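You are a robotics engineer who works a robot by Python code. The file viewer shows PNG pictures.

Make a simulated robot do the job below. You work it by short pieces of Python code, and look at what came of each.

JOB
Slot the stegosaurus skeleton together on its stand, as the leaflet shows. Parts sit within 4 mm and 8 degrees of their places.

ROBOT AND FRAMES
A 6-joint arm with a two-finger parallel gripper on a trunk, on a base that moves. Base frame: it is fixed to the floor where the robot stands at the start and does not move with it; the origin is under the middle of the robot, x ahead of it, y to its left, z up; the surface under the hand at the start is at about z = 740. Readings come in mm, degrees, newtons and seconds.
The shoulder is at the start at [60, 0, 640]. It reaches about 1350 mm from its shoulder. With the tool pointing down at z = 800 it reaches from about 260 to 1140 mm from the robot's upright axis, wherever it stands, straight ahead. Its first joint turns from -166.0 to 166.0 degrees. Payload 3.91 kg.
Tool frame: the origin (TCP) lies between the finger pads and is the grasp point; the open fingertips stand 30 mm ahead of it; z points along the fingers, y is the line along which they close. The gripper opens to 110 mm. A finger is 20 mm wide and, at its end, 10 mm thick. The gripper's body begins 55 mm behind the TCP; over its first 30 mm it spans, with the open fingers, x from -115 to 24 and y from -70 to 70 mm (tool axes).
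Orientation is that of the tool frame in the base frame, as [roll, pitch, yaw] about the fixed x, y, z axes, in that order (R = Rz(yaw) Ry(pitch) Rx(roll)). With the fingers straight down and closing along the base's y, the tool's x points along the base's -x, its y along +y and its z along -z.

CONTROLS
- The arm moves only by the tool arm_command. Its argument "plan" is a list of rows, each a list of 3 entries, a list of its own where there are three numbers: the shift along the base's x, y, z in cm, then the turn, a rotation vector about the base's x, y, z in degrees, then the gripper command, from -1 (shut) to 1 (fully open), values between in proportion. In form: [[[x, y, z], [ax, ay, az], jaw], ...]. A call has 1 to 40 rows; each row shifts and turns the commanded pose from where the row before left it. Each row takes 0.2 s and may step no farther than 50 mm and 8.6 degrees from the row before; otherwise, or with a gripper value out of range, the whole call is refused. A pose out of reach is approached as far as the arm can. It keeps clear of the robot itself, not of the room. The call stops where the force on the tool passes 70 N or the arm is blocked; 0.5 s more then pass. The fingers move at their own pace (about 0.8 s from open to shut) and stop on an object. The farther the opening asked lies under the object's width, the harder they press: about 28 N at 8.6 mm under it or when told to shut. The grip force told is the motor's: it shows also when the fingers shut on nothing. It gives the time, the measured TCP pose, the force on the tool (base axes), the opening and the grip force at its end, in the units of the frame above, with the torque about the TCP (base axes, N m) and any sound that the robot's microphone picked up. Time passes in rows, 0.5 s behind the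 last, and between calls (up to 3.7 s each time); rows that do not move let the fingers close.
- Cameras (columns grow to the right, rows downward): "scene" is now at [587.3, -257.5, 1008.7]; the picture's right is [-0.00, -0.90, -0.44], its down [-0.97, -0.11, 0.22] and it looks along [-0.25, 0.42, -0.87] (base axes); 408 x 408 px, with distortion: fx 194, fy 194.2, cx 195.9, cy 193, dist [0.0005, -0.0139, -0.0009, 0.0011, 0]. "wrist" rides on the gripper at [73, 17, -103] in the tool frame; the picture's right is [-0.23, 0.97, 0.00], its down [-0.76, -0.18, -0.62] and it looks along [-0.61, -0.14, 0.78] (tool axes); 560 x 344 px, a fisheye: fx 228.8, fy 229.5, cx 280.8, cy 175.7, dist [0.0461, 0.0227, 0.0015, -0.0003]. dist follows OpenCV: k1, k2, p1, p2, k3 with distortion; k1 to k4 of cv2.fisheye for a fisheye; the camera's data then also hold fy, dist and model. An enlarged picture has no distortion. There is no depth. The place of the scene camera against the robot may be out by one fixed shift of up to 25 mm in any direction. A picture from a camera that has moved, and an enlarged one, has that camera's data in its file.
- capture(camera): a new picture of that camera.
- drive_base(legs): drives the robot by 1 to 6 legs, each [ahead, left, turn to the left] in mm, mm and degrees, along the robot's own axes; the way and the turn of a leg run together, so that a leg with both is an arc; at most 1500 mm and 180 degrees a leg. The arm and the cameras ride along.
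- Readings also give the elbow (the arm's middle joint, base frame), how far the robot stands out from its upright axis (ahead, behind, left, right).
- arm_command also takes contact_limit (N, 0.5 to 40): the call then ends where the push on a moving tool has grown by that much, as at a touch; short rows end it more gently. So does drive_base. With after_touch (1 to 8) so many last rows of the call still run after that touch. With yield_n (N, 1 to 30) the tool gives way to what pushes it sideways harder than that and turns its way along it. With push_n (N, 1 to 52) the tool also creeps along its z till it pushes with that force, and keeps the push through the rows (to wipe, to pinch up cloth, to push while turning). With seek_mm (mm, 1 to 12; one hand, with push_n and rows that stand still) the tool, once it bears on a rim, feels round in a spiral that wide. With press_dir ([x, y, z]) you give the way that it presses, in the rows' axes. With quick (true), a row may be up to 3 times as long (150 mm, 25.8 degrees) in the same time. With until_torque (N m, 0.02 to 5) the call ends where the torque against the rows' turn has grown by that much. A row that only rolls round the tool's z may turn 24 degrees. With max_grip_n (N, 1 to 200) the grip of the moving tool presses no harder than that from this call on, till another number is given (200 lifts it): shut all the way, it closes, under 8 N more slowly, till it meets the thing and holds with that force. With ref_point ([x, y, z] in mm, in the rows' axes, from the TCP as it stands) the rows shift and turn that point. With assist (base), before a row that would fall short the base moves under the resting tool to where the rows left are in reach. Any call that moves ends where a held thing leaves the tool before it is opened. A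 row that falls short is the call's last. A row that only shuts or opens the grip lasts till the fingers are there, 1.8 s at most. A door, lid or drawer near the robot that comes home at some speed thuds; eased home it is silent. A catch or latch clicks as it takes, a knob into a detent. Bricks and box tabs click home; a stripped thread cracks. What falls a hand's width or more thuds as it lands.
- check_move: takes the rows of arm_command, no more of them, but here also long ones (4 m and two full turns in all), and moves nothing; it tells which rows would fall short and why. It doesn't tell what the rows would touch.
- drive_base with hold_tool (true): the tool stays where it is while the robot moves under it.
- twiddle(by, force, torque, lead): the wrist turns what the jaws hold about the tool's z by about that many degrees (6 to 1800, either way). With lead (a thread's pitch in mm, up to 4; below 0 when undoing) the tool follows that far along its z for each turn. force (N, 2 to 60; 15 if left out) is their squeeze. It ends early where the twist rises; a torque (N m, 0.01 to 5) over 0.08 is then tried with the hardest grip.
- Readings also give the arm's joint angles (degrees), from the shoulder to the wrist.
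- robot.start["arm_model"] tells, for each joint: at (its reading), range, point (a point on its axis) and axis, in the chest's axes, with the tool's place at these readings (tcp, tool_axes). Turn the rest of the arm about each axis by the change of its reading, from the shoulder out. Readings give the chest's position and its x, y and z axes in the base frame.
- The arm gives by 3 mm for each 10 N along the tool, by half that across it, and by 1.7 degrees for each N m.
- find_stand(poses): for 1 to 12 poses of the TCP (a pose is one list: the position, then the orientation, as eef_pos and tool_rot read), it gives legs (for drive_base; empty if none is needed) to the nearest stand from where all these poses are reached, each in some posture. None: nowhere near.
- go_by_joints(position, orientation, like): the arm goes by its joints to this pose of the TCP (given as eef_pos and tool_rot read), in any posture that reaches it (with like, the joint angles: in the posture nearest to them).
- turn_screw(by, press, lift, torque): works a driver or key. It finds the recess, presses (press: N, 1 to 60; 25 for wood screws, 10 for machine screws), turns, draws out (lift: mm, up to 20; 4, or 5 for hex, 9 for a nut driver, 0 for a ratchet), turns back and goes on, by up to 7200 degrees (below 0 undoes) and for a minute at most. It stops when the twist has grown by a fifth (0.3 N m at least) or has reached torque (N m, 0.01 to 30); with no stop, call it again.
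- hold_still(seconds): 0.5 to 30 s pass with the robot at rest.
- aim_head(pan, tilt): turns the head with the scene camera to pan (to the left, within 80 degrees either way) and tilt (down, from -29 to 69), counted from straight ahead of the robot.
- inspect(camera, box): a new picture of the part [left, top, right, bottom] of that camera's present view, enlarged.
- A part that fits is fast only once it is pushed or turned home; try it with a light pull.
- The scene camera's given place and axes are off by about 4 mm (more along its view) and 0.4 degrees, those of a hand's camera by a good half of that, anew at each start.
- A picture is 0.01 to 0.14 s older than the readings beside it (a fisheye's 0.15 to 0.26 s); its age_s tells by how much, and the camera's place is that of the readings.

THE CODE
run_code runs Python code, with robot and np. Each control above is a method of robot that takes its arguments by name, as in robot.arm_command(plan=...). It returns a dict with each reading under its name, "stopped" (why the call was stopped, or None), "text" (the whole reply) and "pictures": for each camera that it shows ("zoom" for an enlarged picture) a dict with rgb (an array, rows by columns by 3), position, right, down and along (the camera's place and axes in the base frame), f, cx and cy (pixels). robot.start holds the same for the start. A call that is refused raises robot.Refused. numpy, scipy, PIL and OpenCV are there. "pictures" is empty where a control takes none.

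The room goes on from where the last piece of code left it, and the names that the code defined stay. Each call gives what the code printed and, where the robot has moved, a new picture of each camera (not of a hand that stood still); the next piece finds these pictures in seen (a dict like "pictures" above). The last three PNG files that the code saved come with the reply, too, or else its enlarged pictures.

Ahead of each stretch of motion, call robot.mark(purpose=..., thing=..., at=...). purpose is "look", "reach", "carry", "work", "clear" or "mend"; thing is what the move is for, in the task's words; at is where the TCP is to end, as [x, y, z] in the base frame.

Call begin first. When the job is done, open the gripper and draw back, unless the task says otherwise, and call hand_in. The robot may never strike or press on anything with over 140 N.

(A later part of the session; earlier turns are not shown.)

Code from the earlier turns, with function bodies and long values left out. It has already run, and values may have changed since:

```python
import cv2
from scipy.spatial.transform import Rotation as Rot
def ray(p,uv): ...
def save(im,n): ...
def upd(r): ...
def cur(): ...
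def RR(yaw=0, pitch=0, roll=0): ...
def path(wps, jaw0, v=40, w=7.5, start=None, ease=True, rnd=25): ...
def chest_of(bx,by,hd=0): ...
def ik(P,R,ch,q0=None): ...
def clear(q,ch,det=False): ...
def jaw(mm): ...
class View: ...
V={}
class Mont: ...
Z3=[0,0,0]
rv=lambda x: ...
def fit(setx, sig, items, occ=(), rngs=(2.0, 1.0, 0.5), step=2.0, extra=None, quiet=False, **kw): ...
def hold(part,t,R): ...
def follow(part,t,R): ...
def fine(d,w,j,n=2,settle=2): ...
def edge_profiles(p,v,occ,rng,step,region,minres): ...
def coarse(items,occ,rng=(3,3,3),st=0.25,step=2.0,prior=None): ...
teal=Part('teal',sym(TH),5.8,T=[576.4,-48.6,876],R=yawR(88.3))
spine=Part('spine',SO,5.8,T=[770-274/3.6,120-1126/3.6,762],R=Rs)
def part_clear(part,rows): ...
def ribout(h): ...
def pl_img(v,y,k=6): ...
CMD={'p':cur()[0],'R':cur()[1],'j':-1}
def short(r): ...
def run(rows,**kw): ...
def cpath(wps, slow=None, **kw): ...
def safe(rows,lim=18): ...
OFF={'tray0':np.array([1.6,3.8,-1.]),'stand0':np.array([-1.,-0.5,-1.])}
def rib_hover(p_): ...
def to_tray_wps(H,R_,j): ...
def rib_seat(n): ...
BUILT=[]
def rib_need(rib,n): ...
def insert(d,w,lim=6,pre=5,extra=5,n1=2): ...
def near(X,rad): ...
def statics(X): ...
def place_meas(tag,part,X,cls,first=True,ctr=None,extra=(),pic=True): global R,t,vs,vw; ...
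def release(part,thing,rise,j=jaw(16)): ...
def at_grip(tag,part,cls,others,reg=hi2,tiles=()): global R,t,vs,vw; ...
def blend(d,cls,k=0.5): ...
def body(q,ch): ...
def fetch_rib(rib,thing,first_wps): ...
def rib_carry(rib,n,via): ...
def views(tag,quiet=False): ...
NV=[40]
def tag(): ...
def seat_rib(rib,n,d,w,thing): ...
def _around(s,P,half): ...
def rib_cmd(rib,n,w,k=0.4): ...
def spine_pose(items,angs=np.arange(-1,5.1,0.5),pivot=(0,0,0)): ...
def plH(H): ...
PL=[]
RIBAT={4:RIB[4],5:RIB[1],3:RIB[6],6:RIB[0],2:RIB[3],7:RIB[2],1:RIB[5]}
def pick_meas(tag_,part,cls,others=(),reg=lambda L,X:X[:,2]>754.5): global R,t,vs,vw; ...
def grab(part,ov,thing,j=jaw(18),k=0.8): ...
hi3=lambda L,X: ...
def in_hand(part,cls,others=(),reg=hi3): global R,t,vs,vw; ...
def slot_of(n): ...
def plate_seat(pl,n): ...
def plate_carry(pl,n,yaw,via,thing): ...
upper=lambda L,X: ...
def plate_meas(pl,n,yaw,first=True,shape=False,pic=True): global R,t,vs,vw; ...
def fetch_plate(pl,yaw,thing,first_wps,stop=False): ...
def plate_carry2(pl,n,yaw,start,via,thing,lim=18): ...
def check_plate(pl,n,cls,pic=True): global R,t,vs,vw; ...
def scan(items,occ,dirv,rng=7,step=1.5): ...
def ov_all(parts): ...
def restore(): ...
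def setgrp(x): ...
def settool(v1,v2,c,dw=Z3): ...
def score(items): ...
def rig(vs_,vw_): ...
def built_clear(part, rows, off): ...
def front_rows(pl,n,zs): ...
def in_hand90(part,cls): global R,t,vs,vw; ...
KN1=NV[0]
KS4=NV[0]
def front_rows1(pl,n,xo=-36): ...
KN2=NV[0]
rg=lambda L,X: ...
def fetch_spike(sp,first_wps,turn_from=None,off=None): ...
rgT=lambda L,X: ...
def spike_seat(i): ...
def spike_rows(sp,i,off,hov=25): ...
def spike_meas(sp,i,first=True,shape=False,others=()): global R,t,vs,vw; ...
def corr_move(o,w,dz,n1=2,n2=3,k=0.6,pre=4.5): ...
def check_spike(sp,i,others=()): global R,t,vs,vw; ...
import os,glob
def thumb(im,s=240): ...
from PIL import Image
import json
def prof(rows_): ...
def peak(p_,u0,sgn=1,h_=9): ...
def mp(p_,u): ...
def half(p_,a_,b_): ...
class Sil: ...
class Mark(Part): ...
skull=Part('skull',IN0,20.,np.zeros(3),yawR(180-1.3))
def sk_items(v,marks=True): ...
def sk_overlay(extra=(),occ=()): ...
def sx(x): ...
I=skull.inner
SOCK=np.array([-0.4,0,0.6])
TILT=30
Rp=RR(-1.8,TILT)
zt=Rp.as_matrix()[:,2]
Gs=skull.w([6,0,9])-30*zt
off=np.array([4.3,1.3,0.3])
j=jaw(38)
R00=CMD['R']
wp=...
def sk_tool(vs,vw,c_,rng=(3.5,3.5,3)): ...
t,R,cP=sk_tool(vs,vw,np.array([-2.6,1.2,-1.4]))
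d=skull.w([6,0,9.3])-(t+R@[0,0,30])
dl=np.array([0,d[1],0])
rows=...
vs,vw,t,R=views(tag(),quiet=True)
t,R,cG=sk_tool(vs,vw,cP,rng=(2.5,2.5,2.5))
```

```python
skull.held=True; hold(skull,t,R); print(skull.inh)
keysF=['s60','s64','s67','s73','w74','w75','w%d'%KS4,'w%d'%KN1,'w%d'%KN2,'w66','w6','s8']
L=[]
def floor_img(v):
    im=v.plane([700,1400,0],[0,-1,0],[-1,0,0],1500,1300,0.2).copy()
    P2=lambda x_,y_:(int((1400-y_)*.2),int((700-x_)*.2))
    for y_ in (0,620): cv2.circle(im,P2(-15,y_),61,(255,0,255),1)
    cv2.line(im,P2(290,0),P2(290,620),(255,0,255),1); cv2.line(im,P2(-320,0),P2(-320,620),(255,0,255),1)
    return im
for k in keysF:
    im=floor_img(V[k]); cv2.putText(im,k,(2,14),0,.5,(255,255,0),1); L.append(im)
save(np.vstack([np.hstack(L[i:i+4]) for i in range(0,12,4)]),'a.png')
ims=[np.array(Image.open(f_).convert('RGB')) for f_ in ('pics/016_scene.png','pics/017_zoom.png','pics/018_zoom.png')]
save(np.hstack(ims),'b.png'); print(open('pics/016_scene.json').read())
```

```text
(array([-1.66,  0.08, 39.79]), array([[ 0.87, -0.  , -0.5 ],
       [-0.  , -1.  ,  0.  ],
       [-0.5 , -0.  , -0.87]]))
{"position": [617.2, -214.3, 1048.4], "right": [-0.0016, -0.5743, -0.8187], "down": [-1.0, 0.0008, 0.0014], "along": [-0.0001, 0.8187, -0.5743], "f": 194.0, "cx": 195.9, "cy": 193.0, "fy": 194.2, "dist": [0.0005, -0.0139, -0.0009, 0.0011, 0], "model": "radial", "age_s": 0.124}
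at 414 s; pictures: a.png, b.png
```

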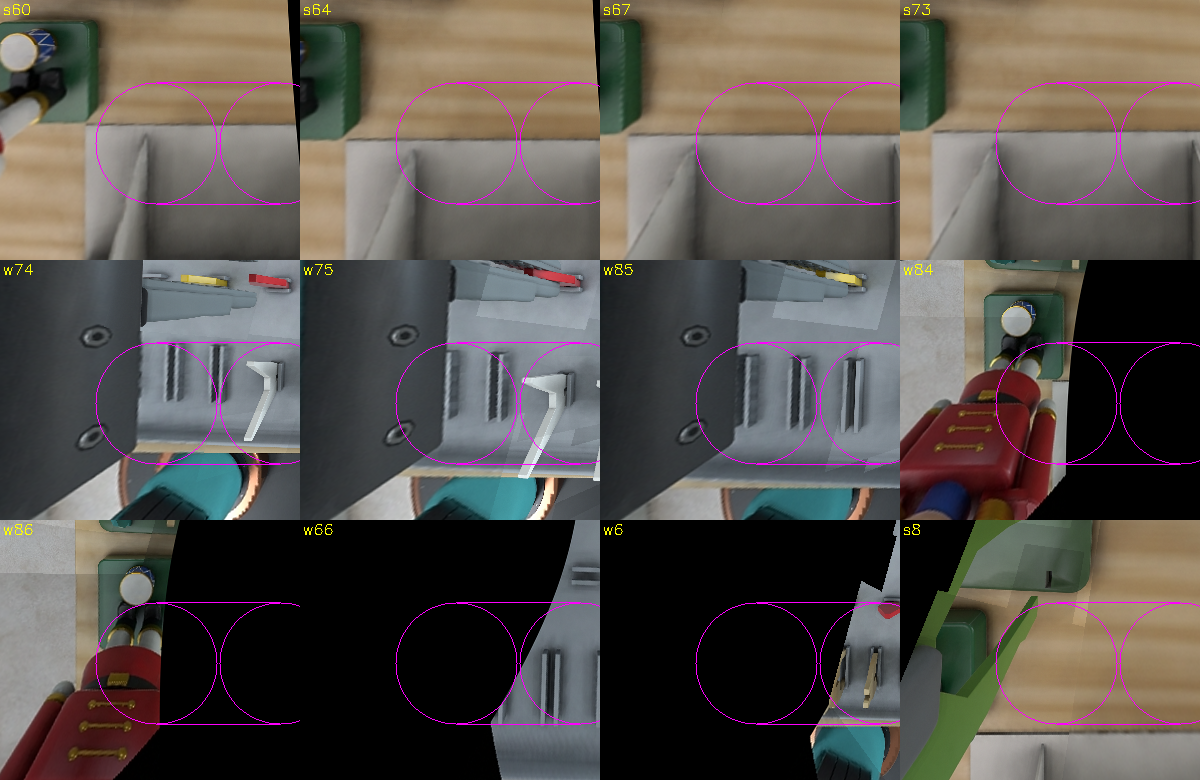

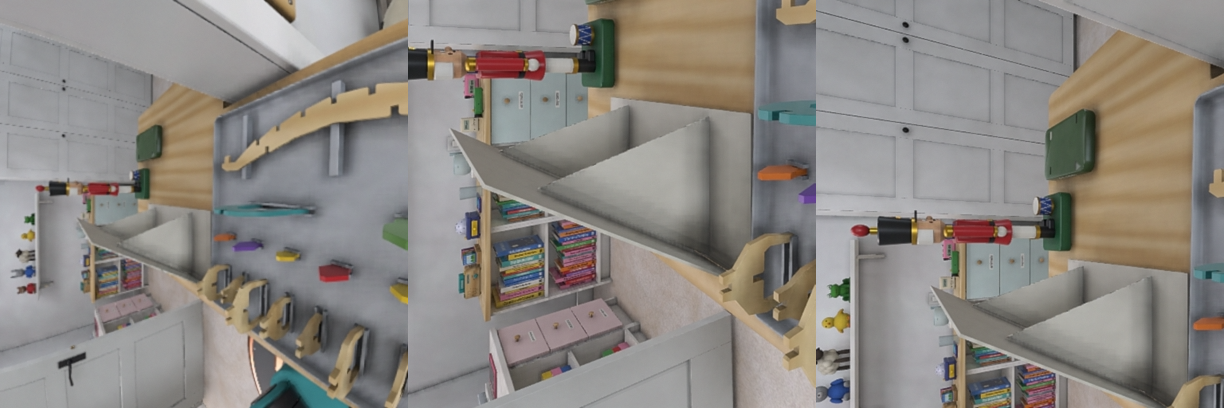

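```python
def load(n_,kind):
    q=json.load(open('pics/%03d_%s.json'%(n_,kind))); q['rgb']=np.array(Image.open('pics/%03d_%s.png'%(n_,kind)).convert('RGB'))
    for k in ('position','right','down','along'): q[k]=np.array(q[k])
    return q
q=load(16,'scene'); v=View('scene',q); v.c=v.c+[-16.65,-15.5,0]
def fl(q,c,uv,z_=0): d_=ray(q,uv); return np.round(c+d_*(z_-c[2])/d_[2])
for uv in ((203,303),(204,350),(204,405)): print(fl(q,v.c,uv))
q2=load(17,'zoom'); print([fl(q2,v.c,uv) for uv in ((731-408,316),(731-408,400),(655-408,345),(628-408,300))])
q3=load(10,'scene'); v3=View('scene',q3); v3.c=v3.c+[-16.65,-15.5,0]
def floor_img2(v):
    im=v.plane([500,1700,0],[0,-1,0],[-1,0,0],1900,1400,0.3).copy()
    P2=lambda x_,y_:(int((1700-y_)*.3),int((500-x_)*.3))
    for y_ in (0,500): cv2.circle(im,P2(0,y_),92,(255,0,255),1)
    return im
print([f_ for f_ in sorted(glob.glob('pics/0[0-9][0-9]_scene.png'))])
q4=load(40,'scene'); v4=View('scene',q4); v4.c=v4.c+[-16.65,-15.5,0]; q5=load(40,'wrist'); v5=View('wrist',q5)
save(np.vstack([np.hstack([floor_img2(v),floor_img2(v3)]),np.hstack([floor_img2(v4),floor_img2(v5)])]),'a.png')
```

```text
[-387. 1158.    0.]
[-807. 1144.    0.]
[-1333.  1146.     0.]
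[array([-381., 1171.,    0.]), array([-721., 1172.,    0.]), array([-845., 1846.,    0.]), array([-757., 2201.,    0.])]
['pics/000_scene.png', 'pics/001_scene.png', 'pics/010_scene.png', 'pics/016_scene.png', 'pics/026_scene.png', 'pics/030_scene.png', 'pics/032_scene.png', 'pics/040_scene.png', 'pics/062_scene.png', 'pics/067_scene.png', 'pics/087_scene.png']
at 414 s; pictures: a.png
```

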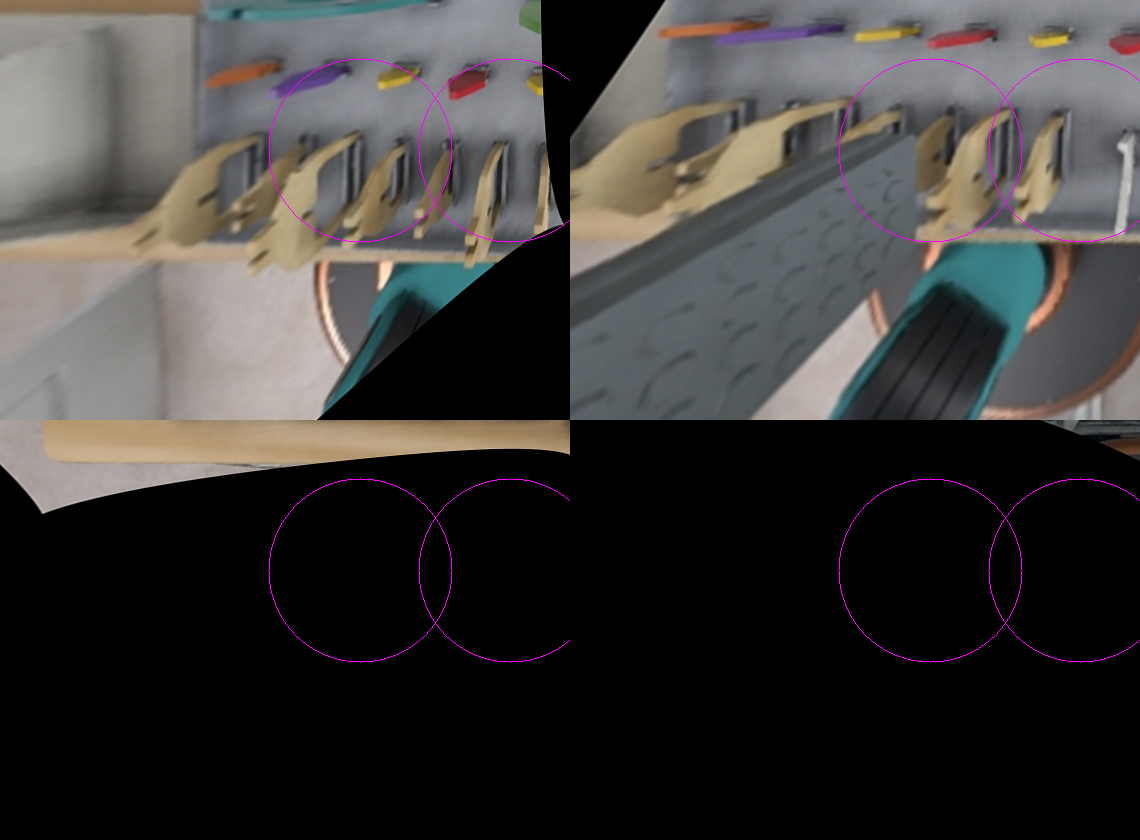

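```python
PEG=np.array([248.2,0,-37.0])
def sk_goal(hv=0):
    Rk=spine.R; Tk=spine.w(PEG)-Rk@SOCK+[0,0,hv]; Rt=Rk@skull.inh[1].T; return Tk-Rt@skull.inh[0],Rot.from_matrix(Rt)
Sk,Rk_=sk_goal(); print(Sk,Rk_.as_euler('xyz',degrees=True))
def sim(p,R,wp,ch,**kw):
    rows=path(wp,-1,start=(p,R),**kw); q=None; m=((1e9,),); em=0; qs=[]
    for s_,w_,_ in rows:
        p=p+np.array(s_)*10; R=Rot.from_rotvec(w_,degrees=True)*R; q,e=ik(p,R,ch,q); em=max(em,e); m=min(m,(clear(q,ch),np.round(p).tolist())); qs.append(q)
    return len(rows),m,round(em,1),np.round(np.min(qs,0)),np.round(np.max(qs,0))
PC=np.array([335,-70,925.]); p=CMD['p'].copy()
print(sim(p,CMD['R'],[(p+[0,0,35],CMD['R'],-1),(p+[-15,70,100],RR(-25,TILT),-1),(PC,Rk_,-1)],chest_of(0,0),rnd=45))
for yb in (450,520,600):
    ch=chest_of(-15,yb)
    dm=min(clear(ik(PC+[-15*f_,yb*f_,0],Rk_,chest_of(-15*f_,yb*f_))[0],chest_of(-15*f_,yb*f_)) for f_ in np.linspace(0,1,8))
    print(yb,'drive',dm,sim(PC+[-15,yb,0],Rk_,[([385,700,935],Rk_,-1),([620,800,935],Rk_,-1),(Sk+[-25,25,45],Rk_,-1),(Sk+[0,0,30],Rk_,-1),(Sk,Rk_,-1)],ch,rnd=60))
```

```text
[809.44 729.61 882.16] [179.96  29.76  87.11]
(15, ((129, 'wcam', 'easel'), [335.0, -70.0, 925.0]), np.float64(0.0), array([ -6., -33.,   0., 131., -30.,  42., -80.]), array([ 58.,  -8.,   0., 136.,  36.,  84., 103.]))
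450 drive (93, 'hand', 'easel') (23, ((58, 'fore', 'nuttop'), [809.0, 730.0, 882.0]), np.float64(0.0), array([-44., -30.,   0.,  74., -29.,  85., 105.]), array([ -8.,  27.,   0., 133., -20.,  96., 139.]))
520 drive (93, 'hand', 'easel') (21, ((79, 'fore', 'nut'), [809.0, 730.0, 882.0]), np.float64(0.0), array([-37., -30.,   0.,  79., -29.,  85., 105.]), array([ -8.,  25.,   0., 133., -22.,  93., 133.]))
600 drive (92, 'hand', 'easel') (19, ((80, 'head', 'nut'), [692.0, 780.0, 932.0]), np.float64(0.0), array([-29., -30.,   0.,  83., -29.,  85., 105.]), array([ -8.,  22.,   0., 133., -25.,  90., 126.]))
at 414 s; pictures: none, as the robot has not moved
```

```python
robot.mark(purpose='carry',thing='skull',at=Sk.tolist())
p=CMD['p'].copy()
rows=cpath([(p+[0,0,35],CMD['R'],-1),(p+[-15,70,100],RR(-25,TILT),-1),(PC,Rk_,-1)],rnd=45)+[[Z3,Z3,-1]]
r=run(safe(rows))
vs,vw,t,R=views(tag(),quiet=True)
def floor_img3(v):
    im=v.plane([700,1300,0],[0,-1,0],[-1,0,0],1700,1300,0.33).copy()
    P2=lambda x_,y_:(int((1300-y_)*.33),int((700-x_)*.33))
    for y_ in (0,520): cv2.circle(im,P2(-10,y_),101,(255,0,255),1)
    return im
save(np.hstack([floor_img3(vs),floor_img3(vw)]),'a.png')
```

```text
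16 rows, clearance ((129, 'wcam', 'easel'), [335.0, -70.0, 925.0]) ik 0.0
t=418.5 pos [332.4, -73.5, 925.4] rot [179.7, 29.6, 86.6] F [0.0, -0.2, 0.3] M [-0.01, 0.02, -0.01] w 21.3 g 28.6  []
at 419 s; pictures: scene, wrist, a.png
```

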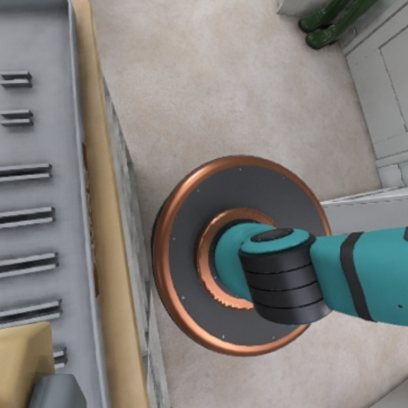

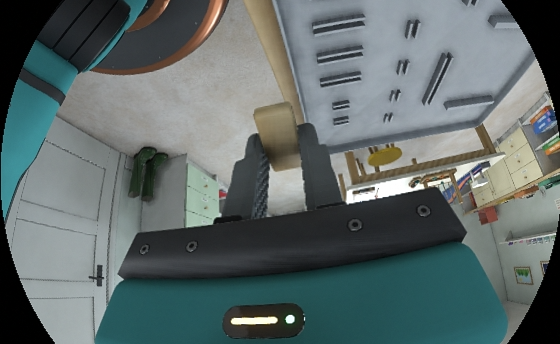

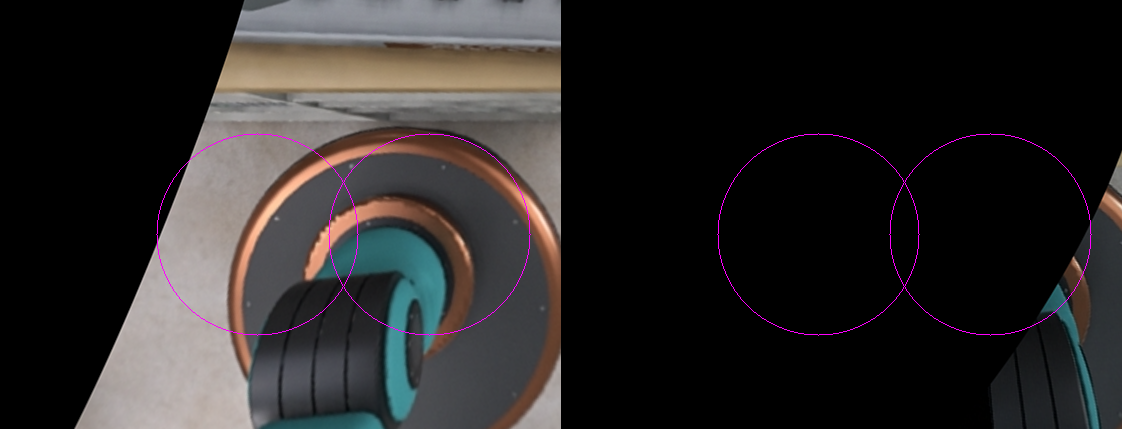

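```python
print([fl(vs.raw,vs.c,uv) for uv in ((330,205),(408,195),(380,400),(408,370),(160,380),(140,220))])
pts_=[fl(vs.raw,vs.c,uv) for uv in ((330,205),(380,400),(408,370))]
assert all(np.min([np.hypot(p_[0]+20*f_,p_[1]-520*f_) for f_ in np.linspace(0,1,10)])>420 for p_ in pts_)
robot.mark(purpose='carry',thing='skull',at=Sk.tolist())
p_before=cur()[0]; r=upd(robot.drive_base(legs=[[-20,520,0]])); short(r); print(r['text'])
```

```text
[array([-784.,  -41.,    0.]), array([-1486.,     9.,     0.]), array([-848., 1169.,    0.]), array([-1125.,  1100.,     0.]), array([355., 557.,   0.]), array([ 332., -158.,    0.])]
t=421.7 pos [309.7, 451.3, 924.0] rot [179.6, 29.7, 87.2] F [-0.6, -0.5, 0.0] M [0.01, 0.02, 0.04] w 21.3 g 27.8  []
clock: 421.7
eef_pos: [309.7, 451.3, 924.0]
tool_rot: [179.6, 29.7, 87.2]
wrist_force: [-0.6, -0.5, 0.0]
moment: [0.01, 0.02, 0.04]
width: 21.3
grip_force: 27.8
joint angles: [-5.7, -31.1, 0.0, 133.1, -29.5, 83.7, 103.9]
elbow: [-229.2, 493.8, 1173.6]
robot x, y, heading: [-23.6, 524.0, 0.7]
stands out: [392.0, 305.0, 305.0, 305.0]
chest position: [36.5, 524.1, 639.6]
chest axes: [[0.9999, 0.0101, -0.0005], [-0.0101, 0.9999, 0.0003], [0.0005, -0.0003, 1.0]]
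head pan, tilt: [-14.9, 21.9]
at 422 s; pictures: scene, wrist
```

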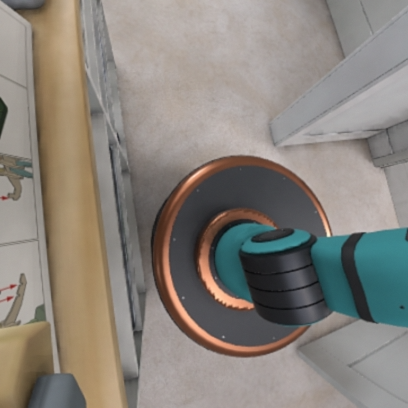

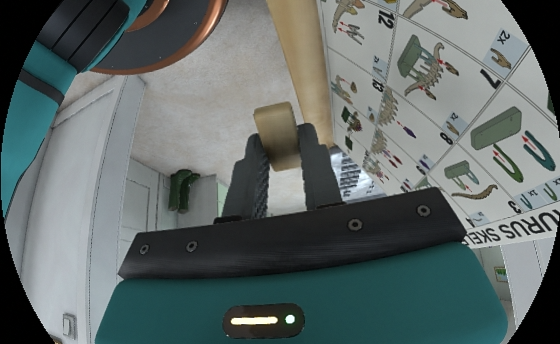

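```python
CMD['p'],CMD['R']=cur(); offk=np.array([-3.,-3.,-1.])
wp=[([375,700,935],Rk_,-1),([620,805,935],Rk_,-1),(Sk+offk+[-25,22,50],Rk_,-1),(Sk+offk+[0,0,40],Rk_,-1)]
rows=cpath(wp,slow=[0,0,-10],rnd=60)+[[Z3,Z3,-1]]*3
m=built_clear(skull,rows,offk); print(part_clear(skull,rows))
robot.mark(purpose='carry',thing='skull',at=Sk.tolist())
r=run(safe(rows))
```

```text
{'part': (17.6, [809.0, 730.0, 912.0]), 'fingers': (20.6, [809.0, 730.0, 912.0]), 'body': (54.5, [809.0, 730.0, 912.0])}
(93, 'easel', [352.0, 613.0, 931.0])
27 rows, clearance ((79, 'head', 'nut'), [693.0, 779.0, 933.0]) ik 0.0
t=428.0 pos [804.3, 727.7, 910.3] rot [-179.9, 29.7, 87.0] F [0.8, -0.5, 0.4] M [0.01, 0.0, 0.02] w 21.3 g 27.7  []
at 428 s; pictures: scene, wrist
```

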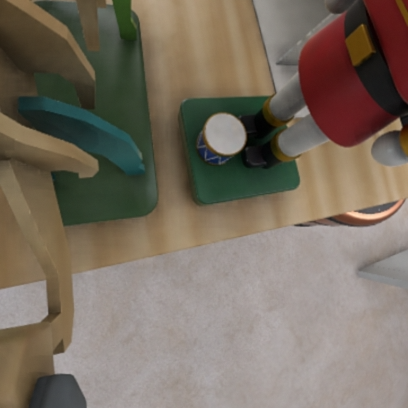

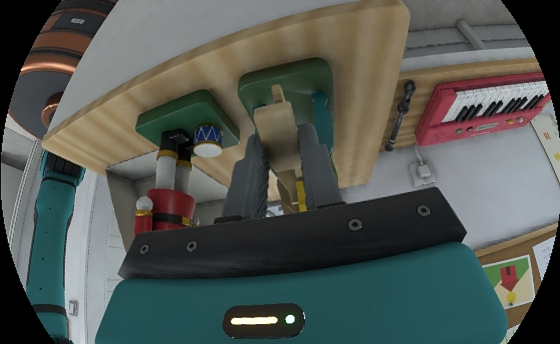

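```python
def sk_views():
    global vs,vw
    vs,vw,t_,R_=views(tag(),quiet=True)
    for b_ in ([0,280,80,360],[0,335,72,407],[10,230,90,310],[0,160,80,240],[0,60,160,220],[0,240,168,408]): vs.add(b_)
    for b_ in ([250,72,310,132],[245,115,315,185],[265,160,325,220],[230,50,345,165]): vw.add(b_)
sk_views(); t,R=settool(vs,vw,np.array([3.3,3,.9])); follow(skull,t,R); KH=NV[0]
neck=lambda L,X:L[:,0]>160
def sk_pic(nm='a.png'):
    Mont([vs.crop(spine.w([232,0,-25]),80,550,upv=[0,0,1]),vw.crop(spine.w([262,0,-15]),70,550,upv=[0,0,1])],2,nm).save(sk_overlay([spine,RIBAT[1],PL[2],teal],BUILT))
sk_pic(); print(t,CMD['p']-t)
```

```text
[809.22 730.59 913.14] [-2.78 -3.97 -1.98]
at 428 s; pictures: a.png
```

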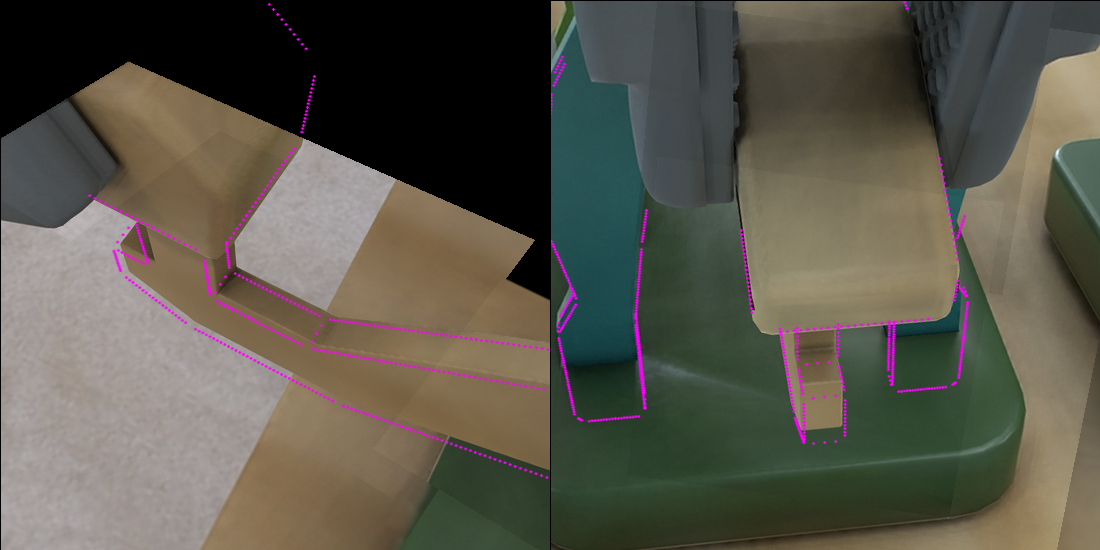

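```python
SK={'c':np.array([3.3,3,.9]),'h':np.zeros(3),'inh':(skull.inh[0].copy(),skull.inh[1].copy())}
def sk_meas(new=True,rng=(3,3,3),quiet=False):
    global t,R
    if new: sk_views()
    a0,B0=SK['inh']
    def place(c_,dw,hd,hw,di,dr):
        t_,R_=settool(vs,vw,c_,dw); vs.c=vs.c+hd; vs.R=rv(hw)@vs.R; skull.inh=(a0+di,rv(dr)@B0); follow(skull,t_,R_)
    Z=np.zeros(3); place(SK['c'],Z,SK['h'],Z,Z,Z)
    st=[(p_,v,rg) for p_,rg in ((spine,neck),(RIBAT[1],None),(PL[2],None)) for v in (vs,vw)]; oc=BUILT+[spine,teal,skull]
    sh,q,N=coarse(st,oc,rng,st=.5,step=2,prior=np.array(rng)*2); c1=SK['c']-sh
    def sx(x): place(c1+x[:3],x[3:6],SK['h']+x[6:9],x[9:12],x[12:15],x[15:18])
    its=st+sk_items(vs,False)+sk_items(vw,False)
    x,sd=fit(sx,[1,1,1,.2,.2,.2]+[.6]*3+[.1]*3+[.2,.1,.2,.15,.3,.15],its,occ=oc,rngs=(1.2,.8,.5,.3),step=1.2,quiet=quiet)
    SK['c']=c1+x[:3]; SK['h']=SK['h']+x[6:9]; t,R=vs.t,vs.Rt
    o=spine.w(PEG)-skull.w(SOCK); w=Rot.from_matrix(spine.R@skull.R.T).as_rotvec(degrees=True)
    print('coarse',sh,q,N,'corr',SK['c'],x[3:6],'head',SK['h'],'in hand',x[12:18]); print('socket off',o,'turn',w,'cmd-seen',CMD['p']-t)
    sk_pic(); return o,w
o,w=sk_meas(new=False)
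o,w=sk_meas(new=False,rng=(1,1,1))
```

```text
fit [('spine', 's', 214, 0.07), ('spine', 'w', 66, 0.06), ('rib5S', 's', 113, 0.05), ('rib5S', 'w', 38, 0.07), ('yellow2', 'w', 24, 0.11)]
coarse [ 0.5 -1.5  1.5] 2.77 270 corr [ 3.33  3.94 -1.01] [ 0.03  0.27 -0.06] head [-0.12  0.36  0.33] in hand [0. 0. 0. 0. 0. 0.]
socket off [  0.63  -2.   -29.04] turn [-0.12 -0.49  0.4 ] cmd-seen [-2.81 -4.92 -0.07]
fit [('spine', 's', 213, 0.07), ('spine', 'w', 65, 0.08), ('rib5S', 's', 114, 0.06), ('rib5S', 'w', 38, 0.07), ('yellow2', 'w', 23, 0.11), ('skull', 's', 3, 0.56)]
coarse [0.5 0.  0. ] 2.86 291 corr [ 3.31  3.74 -1.26] [-0.04  0.28 -0.08] head [-0.12  0.6   0.53] in hand [-0.   -0.03  0.08 -0.01  0.01  0.  ]
socket off [  0.68  -1.72 -28.75] turn [-0.07 -0.49  0.42] cmd-seen [-2.8  -4.72  0.18]
at 428 s; pictures: a.png
```

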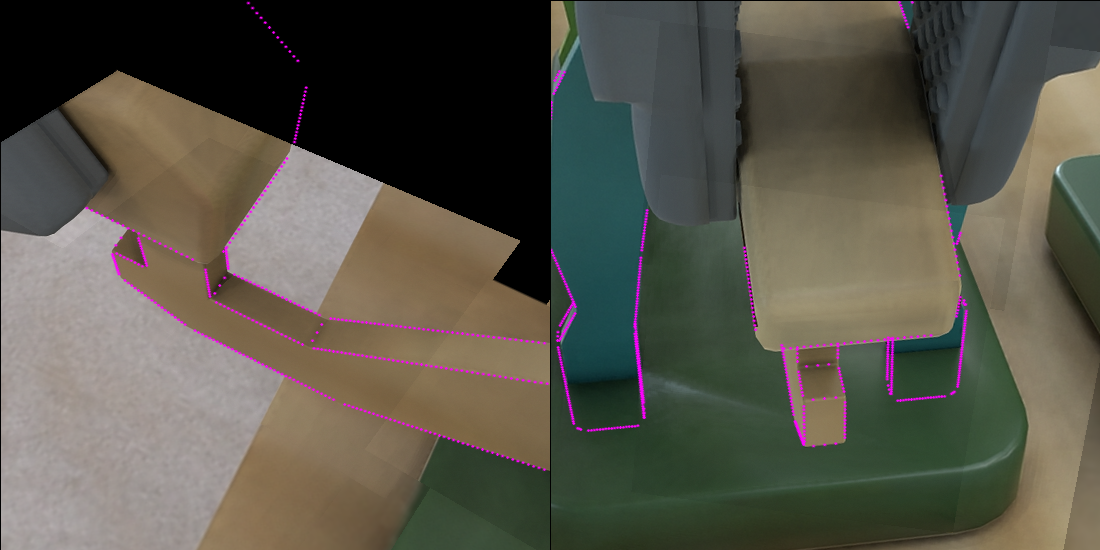

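```python
_ep0=edge_profiles
def edge_profiles(p,v,occ,rng,step,region,minres):
    if isinstance(p,(Sil,Mark)): occ=[o for o in occ if o is not skull]
    return _ep0(p,v,occ,rng,step,region,minres)
o,w=sk_meas(new=False,rng=(1,1,1))
o,w=sk_meas(new=False,rng=(.5,.5,.5))
Mont([vs.crop(skull.w([-8,0,0]),35,550,upv=[0,0,1]),vw.crop(skull.w([34,0,-2]),40,550,upv=[0,0,1])],2,'b.png').save(sk_overlay([spine],BUILT))
```

```text
fit [('spine', 's', 216, 0.06), ('spine', 'w', 65, 0.06), ('rib5S', 's', 110, 0.05), ('rib5S', 'w', 38, 0.08), ('yellow2', 'w', 24, 0.12), ('skull', 's', 25, 0.0), ('skull', 'w', 66, 0.03)]
coarse [0.5 0.  0. ] 2.87 291 corr [ 3.29  3.72 -1.28] [-0.03  0.28 -0.08] head [-0.    0.53  0.57] in hand [ 0.23  0.01  0.02  0.02 -0.08  0.04]
socket off [  0.65  -1.93 -28.66] turn [ 0.02 -0.5   0.46] cmd-seen [-2.78 -4.7   0.2 ]
fit [('spine', 's', 216, 0.06), ('spine', 'w', 65, 0.06), ('rib5S', 's', 110, 0.05), ('rib5S', 'w', 38, 0.08), ('yellow2', 'w', 24, 0.12), ('skull', 's', 25, 0.0), ('skull', 'w', 66, 0.03)]
coarse [0.5 0.  0. ] 2.26 296 corr [ 3.29  3.72 -1.28] [-0.03  0.28 -0.08] head [0.01 0.53 0.57] in hand [ 0.23  0.01  0.02  0.01 -0.08  0.04]
socket off [  0.65  -1.93 -28.66] turn [ 0.02 -0.5   0.46] cmd-seen [-2.78 -4.69  0.2 ]
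at 428 s; pictures: a.png, b.png
```

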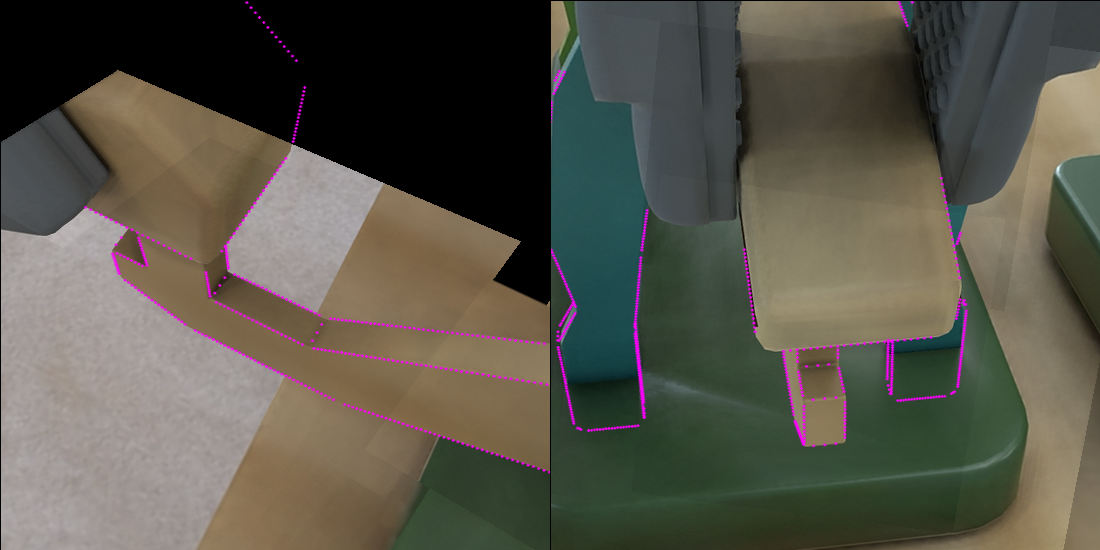

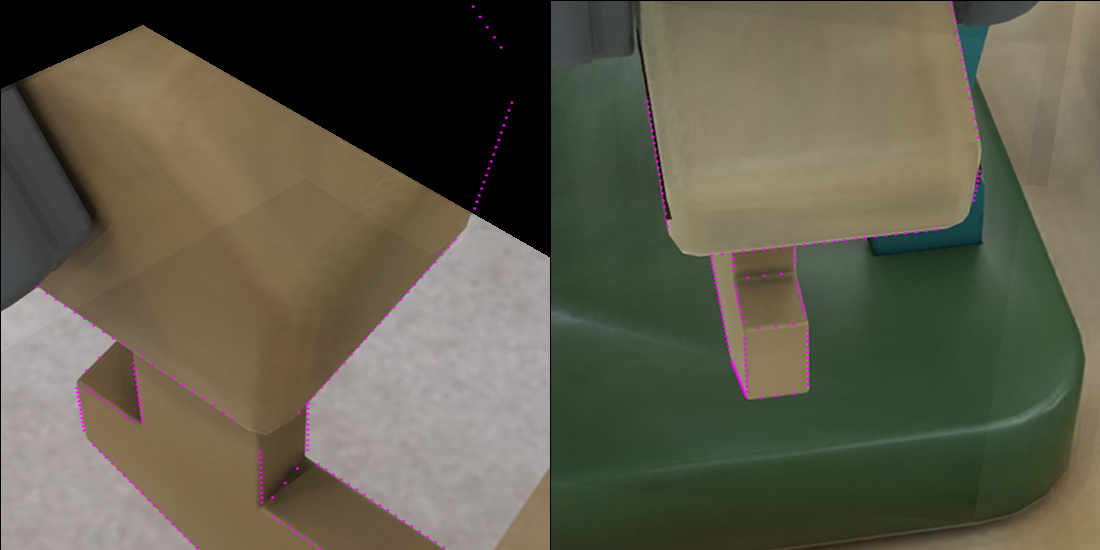

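```python
SK['inh']=(skull.inh[0].copy(),skull.inh[1].copy())
def sk_move(o,w,dz,n1=2,n2=3,k=0.8,pre=4.5,lim=2.5):
    Lp=skull.w(SOCK); d=rv(w*k)@(t-Lp)+Lp-t+np.array([o[0],o[1],0])
    rows=fine([d[0],d[1],d[2]-pre],w*k,-1,n=n1,settle=0)+fine([0,0,dz+pre],Z3,-1,n=n2,settle=4)
    return run(rows,contact_limit=lim)
r=sk_move(o,w,o[2]+17)
o,w=sk_meas(rng=(2.5,2.5,2.5))
```

```text
t=429.9 pos [804.8, 726.5, 900.3] rot [179.6, 29.8, 87.2] F [-0.8, 0.9, 0.5] M [0.01, -0.03, -0.02] w 21.3 g 28.2  []
fit [('spine', 's', 175, 0.05), ('spine', 'w', 65, 0.08), ('rib5S', 's', 99, 0.05), ('rib5S', 'w', 45, 0.06), ('yellow2', 'w', 11, 0.09), ('skull', 's', 24, 0.03), ('skull', 'w', 66, 0.03)]
coarse [0.5 0.  0. ] 3.0 224 corr [ 3.33  3.82 -1.17] [-0.14  0.29 -0.11] head [-0.04  0.69  0.37] in hand [ 0.03 -0.02 -0.01  0.02  0.07  0.05]
socket off [ -0.22  -0.79 -19.09] turn [ 0.2  -0.06  0.05] cmd-seen [-2.97 -5.6  -1.79]
at 430 s; pictures: scene, wrist, a.png
```

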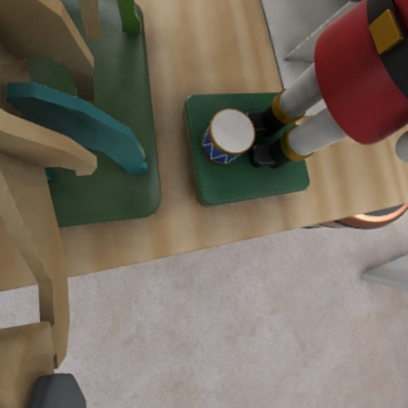

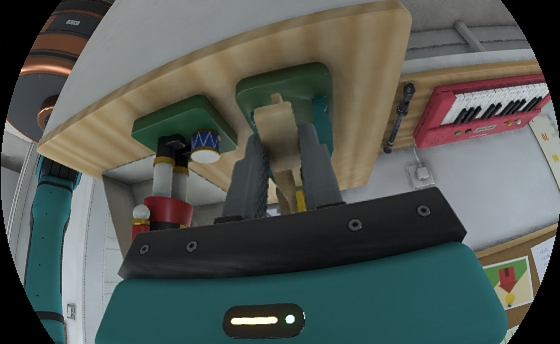

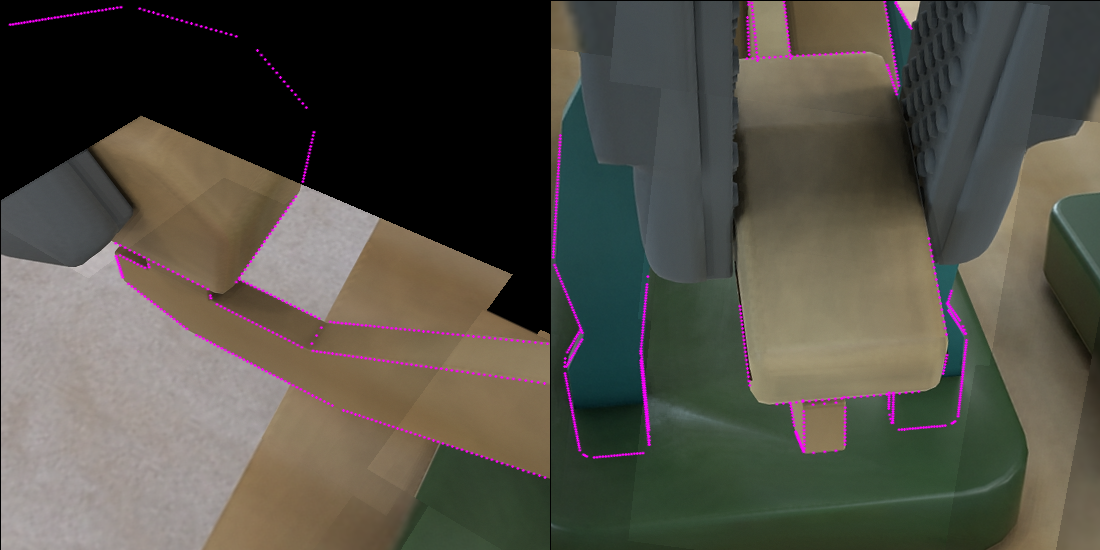

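```python
r=sk_move(o,w,o[2]+11,n1=1,n2=3,k=0.0,pre=2)
o,w=sk_meas(rng=(2,2,3))
```

```text
t=431.7 pos [806.3, 724.8, 891.3] rot [179.7, 29.8, 87.3] F [0.0, 0.1, 1.4] M [-0.04, 0.01, 0.0] w 21.3 g 28.2  []
fit [('spine', 's', 142, 0.04), ('spine', 'w', 60, 0.07), ('rib5S', 's', 90, 0.11), ('rib5S', 'w', 43, 0.06), ('skull', 's', 26, 0.02), ('skull', 'w', 66, 0.03)]
coarse [ 0.  1. -2.] 1.92 173 corr [3.89 3.21 2.64] [ 1.41  0.57 -0.31] head [-0.7   0.06  1.09] in hand [ 0.05 -0.02 -0.04  0.03  0.08  0.04]
socket off [ -0.73  -0.1  -13.81] turn [-1.28 -0.36  0.25] cmd-seen [-3.94 -4.82 -5.12]
at 432 s; pictures: scene, wrist, a.png
```

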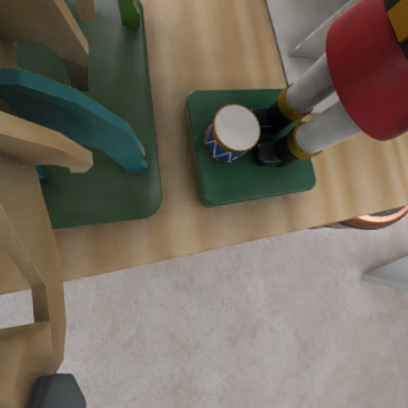

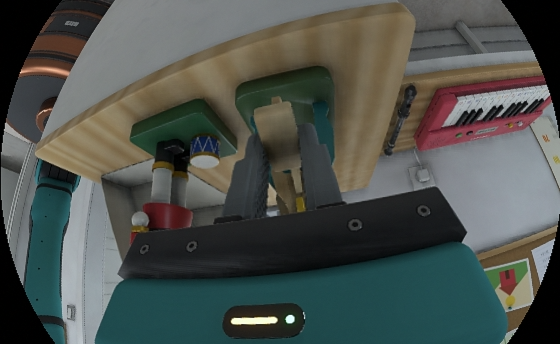

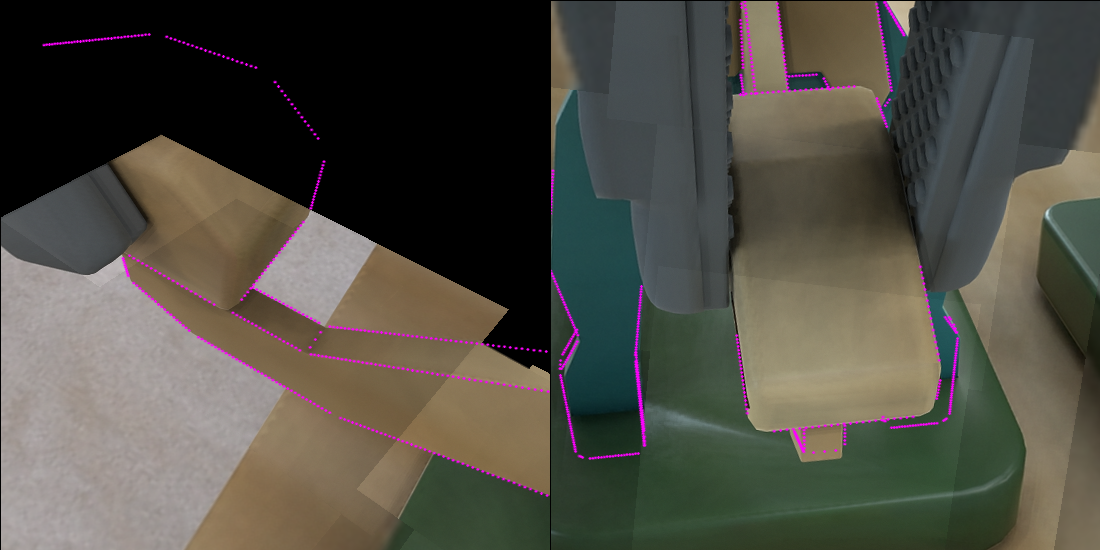

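```python
GRP=[spine]+BUILT; SAVE={id(p_):(p_.T.copy(),p_.R.copy()) for p_ in GRP}
PV=spine.w([152.4,0,-18]).copy(); SR=spine.R.copy()
def setgrp(x):
    Q=SR@rv(np.array(x[3:6],float))@SR.T
    for p_ in GRP: T_,R_=SAVE[id(p_)]; p_.T=PV+Q@(T_-PV)+SR@np.array(x[:3],float); p_.R=Q@R_
SK['c']=np.array([3.33,3.8,-1.2]); SK['h']=np.array([0,.6,.47])
def sk_meas2(new=True,angs=np.arange(0,4.1,.25)):
    global t,R
    if new: sk_views(); vs.add([0,60,160,220]); vs.add([60,100,150,190])
    a0,B0=SK['inh']; Z=np.zeros(3)
    def place(c_,dw,hd,hw,di,dr):
        t_,R_=settool(vs,vw,c_,dw); vs.c=vs.c+hd; vs.R=rv(hw)@vs.R; skull.inh=(a0+di,rv(dr)@B0); follow(skull,t_,R_)
    dw0=np.array([-.05,.28,-.1]); place(SK['c'],dw0,SK['h'],Z,Z,Z); oc=BUILT+[spine,teal,skull]
    up_=lambda L,X_:X_[:,2]>767
    stt=[(teal,v,up_) for v in (vs,vw)]; mv=[(p_,v,rg) for p_,rg in ((spine,neck),(RIBAT[1],None),(PL[2],None)) for v in (vs,vw)]
    best=None
    for a_ in angs:
        setgrp([0,0,0,0,a_,0]); sh,q,N=coarse(mv,oc,(1.5,1.5,1.5),st=.5,step=2,prior=np.array([3,3,3]))
        if best is None or q>best[0]: best=(q,a_,sh)
    print('best',best); q,a_,sh=best; c1=SK['c']-sh
    def sx(x): setgrp(np.r_[x[18:21],x[21],a_+x[22],x[23]]); place(c1+x[:3],dw0+x[3:6],SK['h']+x[6:9],x[9:12],x[12:15],x[15:18])
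    x,sd=fit(sx,[1,1,1,.15,.15,.15]+[.25]*3+[.1]*3+[.1,.05,.1,.1,.15,.1]+[.4,.4,.4,1,1,.4],mv+stt+sk_items(vs,False)+sk_items(vw,False),occ=oc,rngs=(1.0,.7,.5,.3),step=1.2)
    t,R=vs.t,vs.Rt
    o=spine.w(PEG+[0,0,14.6])-skull.w(SOCK); w=Rot.from_matrix(spine.R@skull.R.T).as_rotvec(degrees=True)
    print('corr',c1+x[:3],x[3:6],'head',x[6:9],'group',x[18:21],'roll/pitch/yaw',x[21],a_+x[22],x[23]); print('peg top - socket mouth',o,'in skull axes',skull.R.T@o,'turn',w,'cmd-seen',CMD['p']-t)
    sk_pic(); restore(); print('to unrocked seat',spine.w(PEG)-skull.w(SOCK)); return o,w
o,w=sk_meas2()
```

```text
best (np.float64(2.44), np.float64(3.25), array([0.5, 0.5, 0.5]))
fit [('spine', 's', 143, 0.03), ('spine', 'w', 67, 0.05), ('rib5S', 's', 87, 0.06), ('rib5S', 'w', 41, 0.06), ('teal', 's', 246, 0.06), ('teal', 'w', 117, 0.06), ('skull', 's', 24, 0.05), ('skull', 'w', 66, 0.03)]
corr [ 2.57  3.93 -0.7 ] [-0.08 -0.08  0.42] head [-0.14 -0.03 -0.08] group [ 0.56 -0.18  0.39] roll/pitch/yaw -0.9273058904137428 2.7349959908098347 0.5720910716981976
peg top - socket mouth [-0.48  0.42 -0.57] in skull axes [ 0.41  0.5  -0.57] turn [-2.47 -0.78  0.2 ] cmd-seen [-2.62 -5.54 -1.78]
to unrocked seat [  0.15   0.15 -10.99]
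at 432 s; pictures: a.png
```

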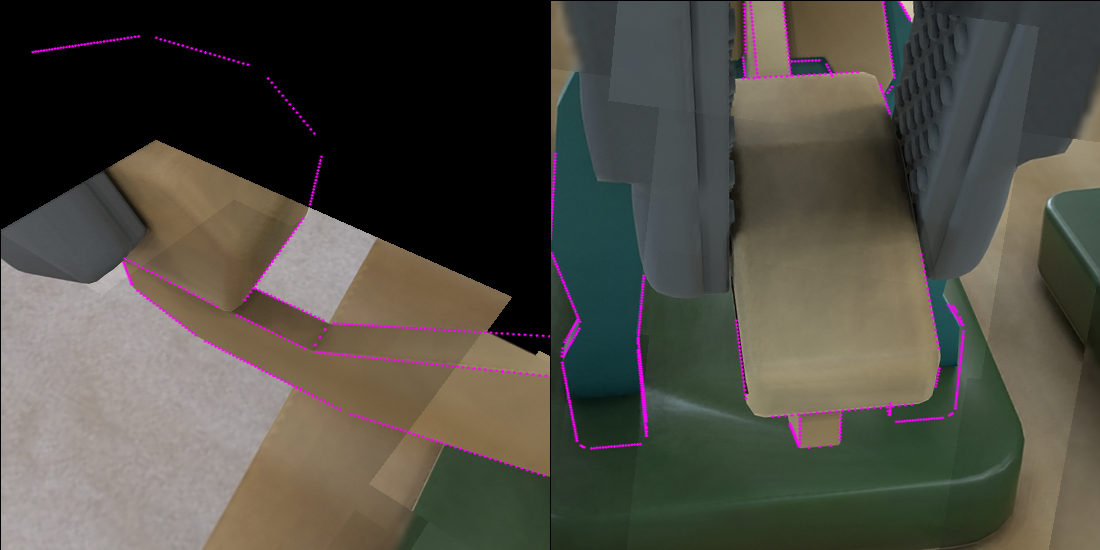

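```python
robot.mark(purpose='mend',thing='skull',at=Sk.tolist())
r=run(fine([-1.1,0.3,1.3],Z3,-1,n=2,settle=4))
o,w=sk_meas2()
```

```text
t=433.0 pos [805.8, 726.0, 893.7] rot [179.7, 29.8, 87.3] F [0.0, 1.1, 2.3] M [-0.02, 0.0, 0.01] w 21.3 g 27.9  []
best (np.float64(1.88), np.float64(2.0), array([-0.5,  0.5,  0. ]))
fit [('spine', 's', 134, 0.04), ('spine', 'w', 57, 0.05), ('rib5S', 's', 83, 0.06), ('rib5S', 'w', 44, 0.07), ('teal', 's', 247, 0.06), ('teal', 'w', 123, 0.07), ('skull', 's', 25, 0.01), ('skull', 'w', 66, 0.03)]
corr [ 2.74  3.82 -0.64] [ 0.03 -0.15  0.3 ] head [-0.21 -0.19  0.35] group [ 0.66 -0.12  0.73] roll/pitch/yaw -0.8601338911728624 1.4684519736120891 1.4795804562154198
peg top - socket mouth [-0.56  0.31 -0.07] in skull axes [ 0.29  0.58 -0.07] turn [-1.26 -0.69  1.16] cmd-seen [-2.19 -5.63 -2.44]
to unrocked seat [  1.65  -0.28 -12.93]
at 433 s; pictures: scene, wrist, a.png
```

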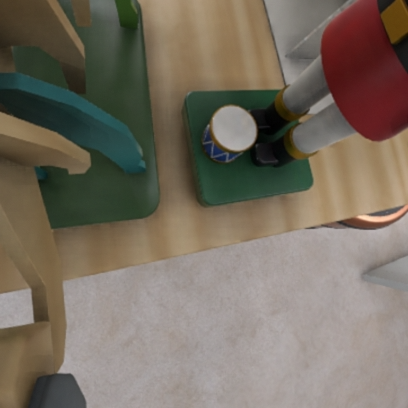

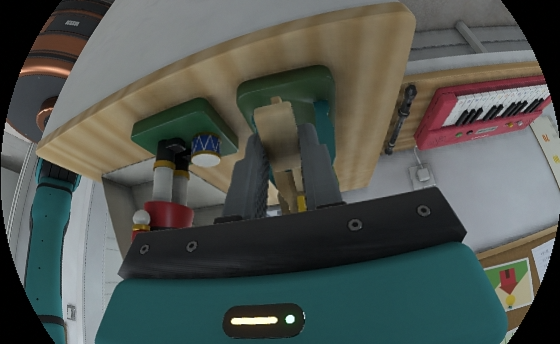

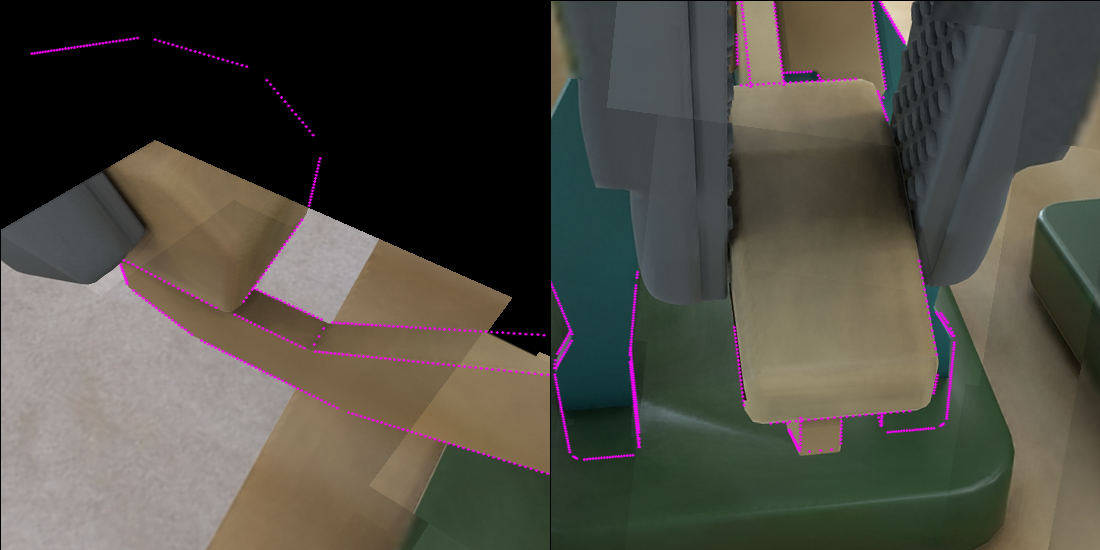

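```python
r=run(fine([1.2,0,1.0],Z3,-1,n=1,settle=0)+fine([0,0,2.6],Z3,-1,n=2,settle=5))
o,w=sk_meas2(angs=np.arange(0,1.6,.25))
```

```text
t=434.7 pos [805.7, 724.9, 896.8] rot [179.7, 29.8, 87.3] F [0.9, 0.3, 1.9] M [-0.02, -0.03, 0.03] w 21.3 g 28.3  []
best (np.float64(2.65), np.float64(0.25), array([0. , 0. , 0.5]))
fit [('spine', 's', 145, 0.04), ('spine', 'w', 63, 0.06), ('rib5S', 's', 94, 0.07), ('rib5S', 'w', 44, 0.1), ('teal', 's', 255, 0.05), ('teal', 'w', 122, 0.11), ('skull', 's', 24, 0.03), ('skull', 'w', 66, 0.03)]
corr [ 2.72  4.69 -1.34] [-0.26 -0.11  0.32] head [-0.05  0.09  0.09] group [ 0.51 -0.04  0.58] roll/pitch/yaw -0.9599230099609787 0.5666454367495356 0.6007125399804621
peg top - socket mouth [-0.44  0.46 -0.32] in skull axes [ 0.45  0.46 -0.32] turn [-0.13 -0.87  0.3 ] cmd-seen [-2.28 -5.51 -0.35]
to unrocked seat [  0.39  -0.03 -14.54]
at 435 s; pictures: scene, wrist, a.png
```

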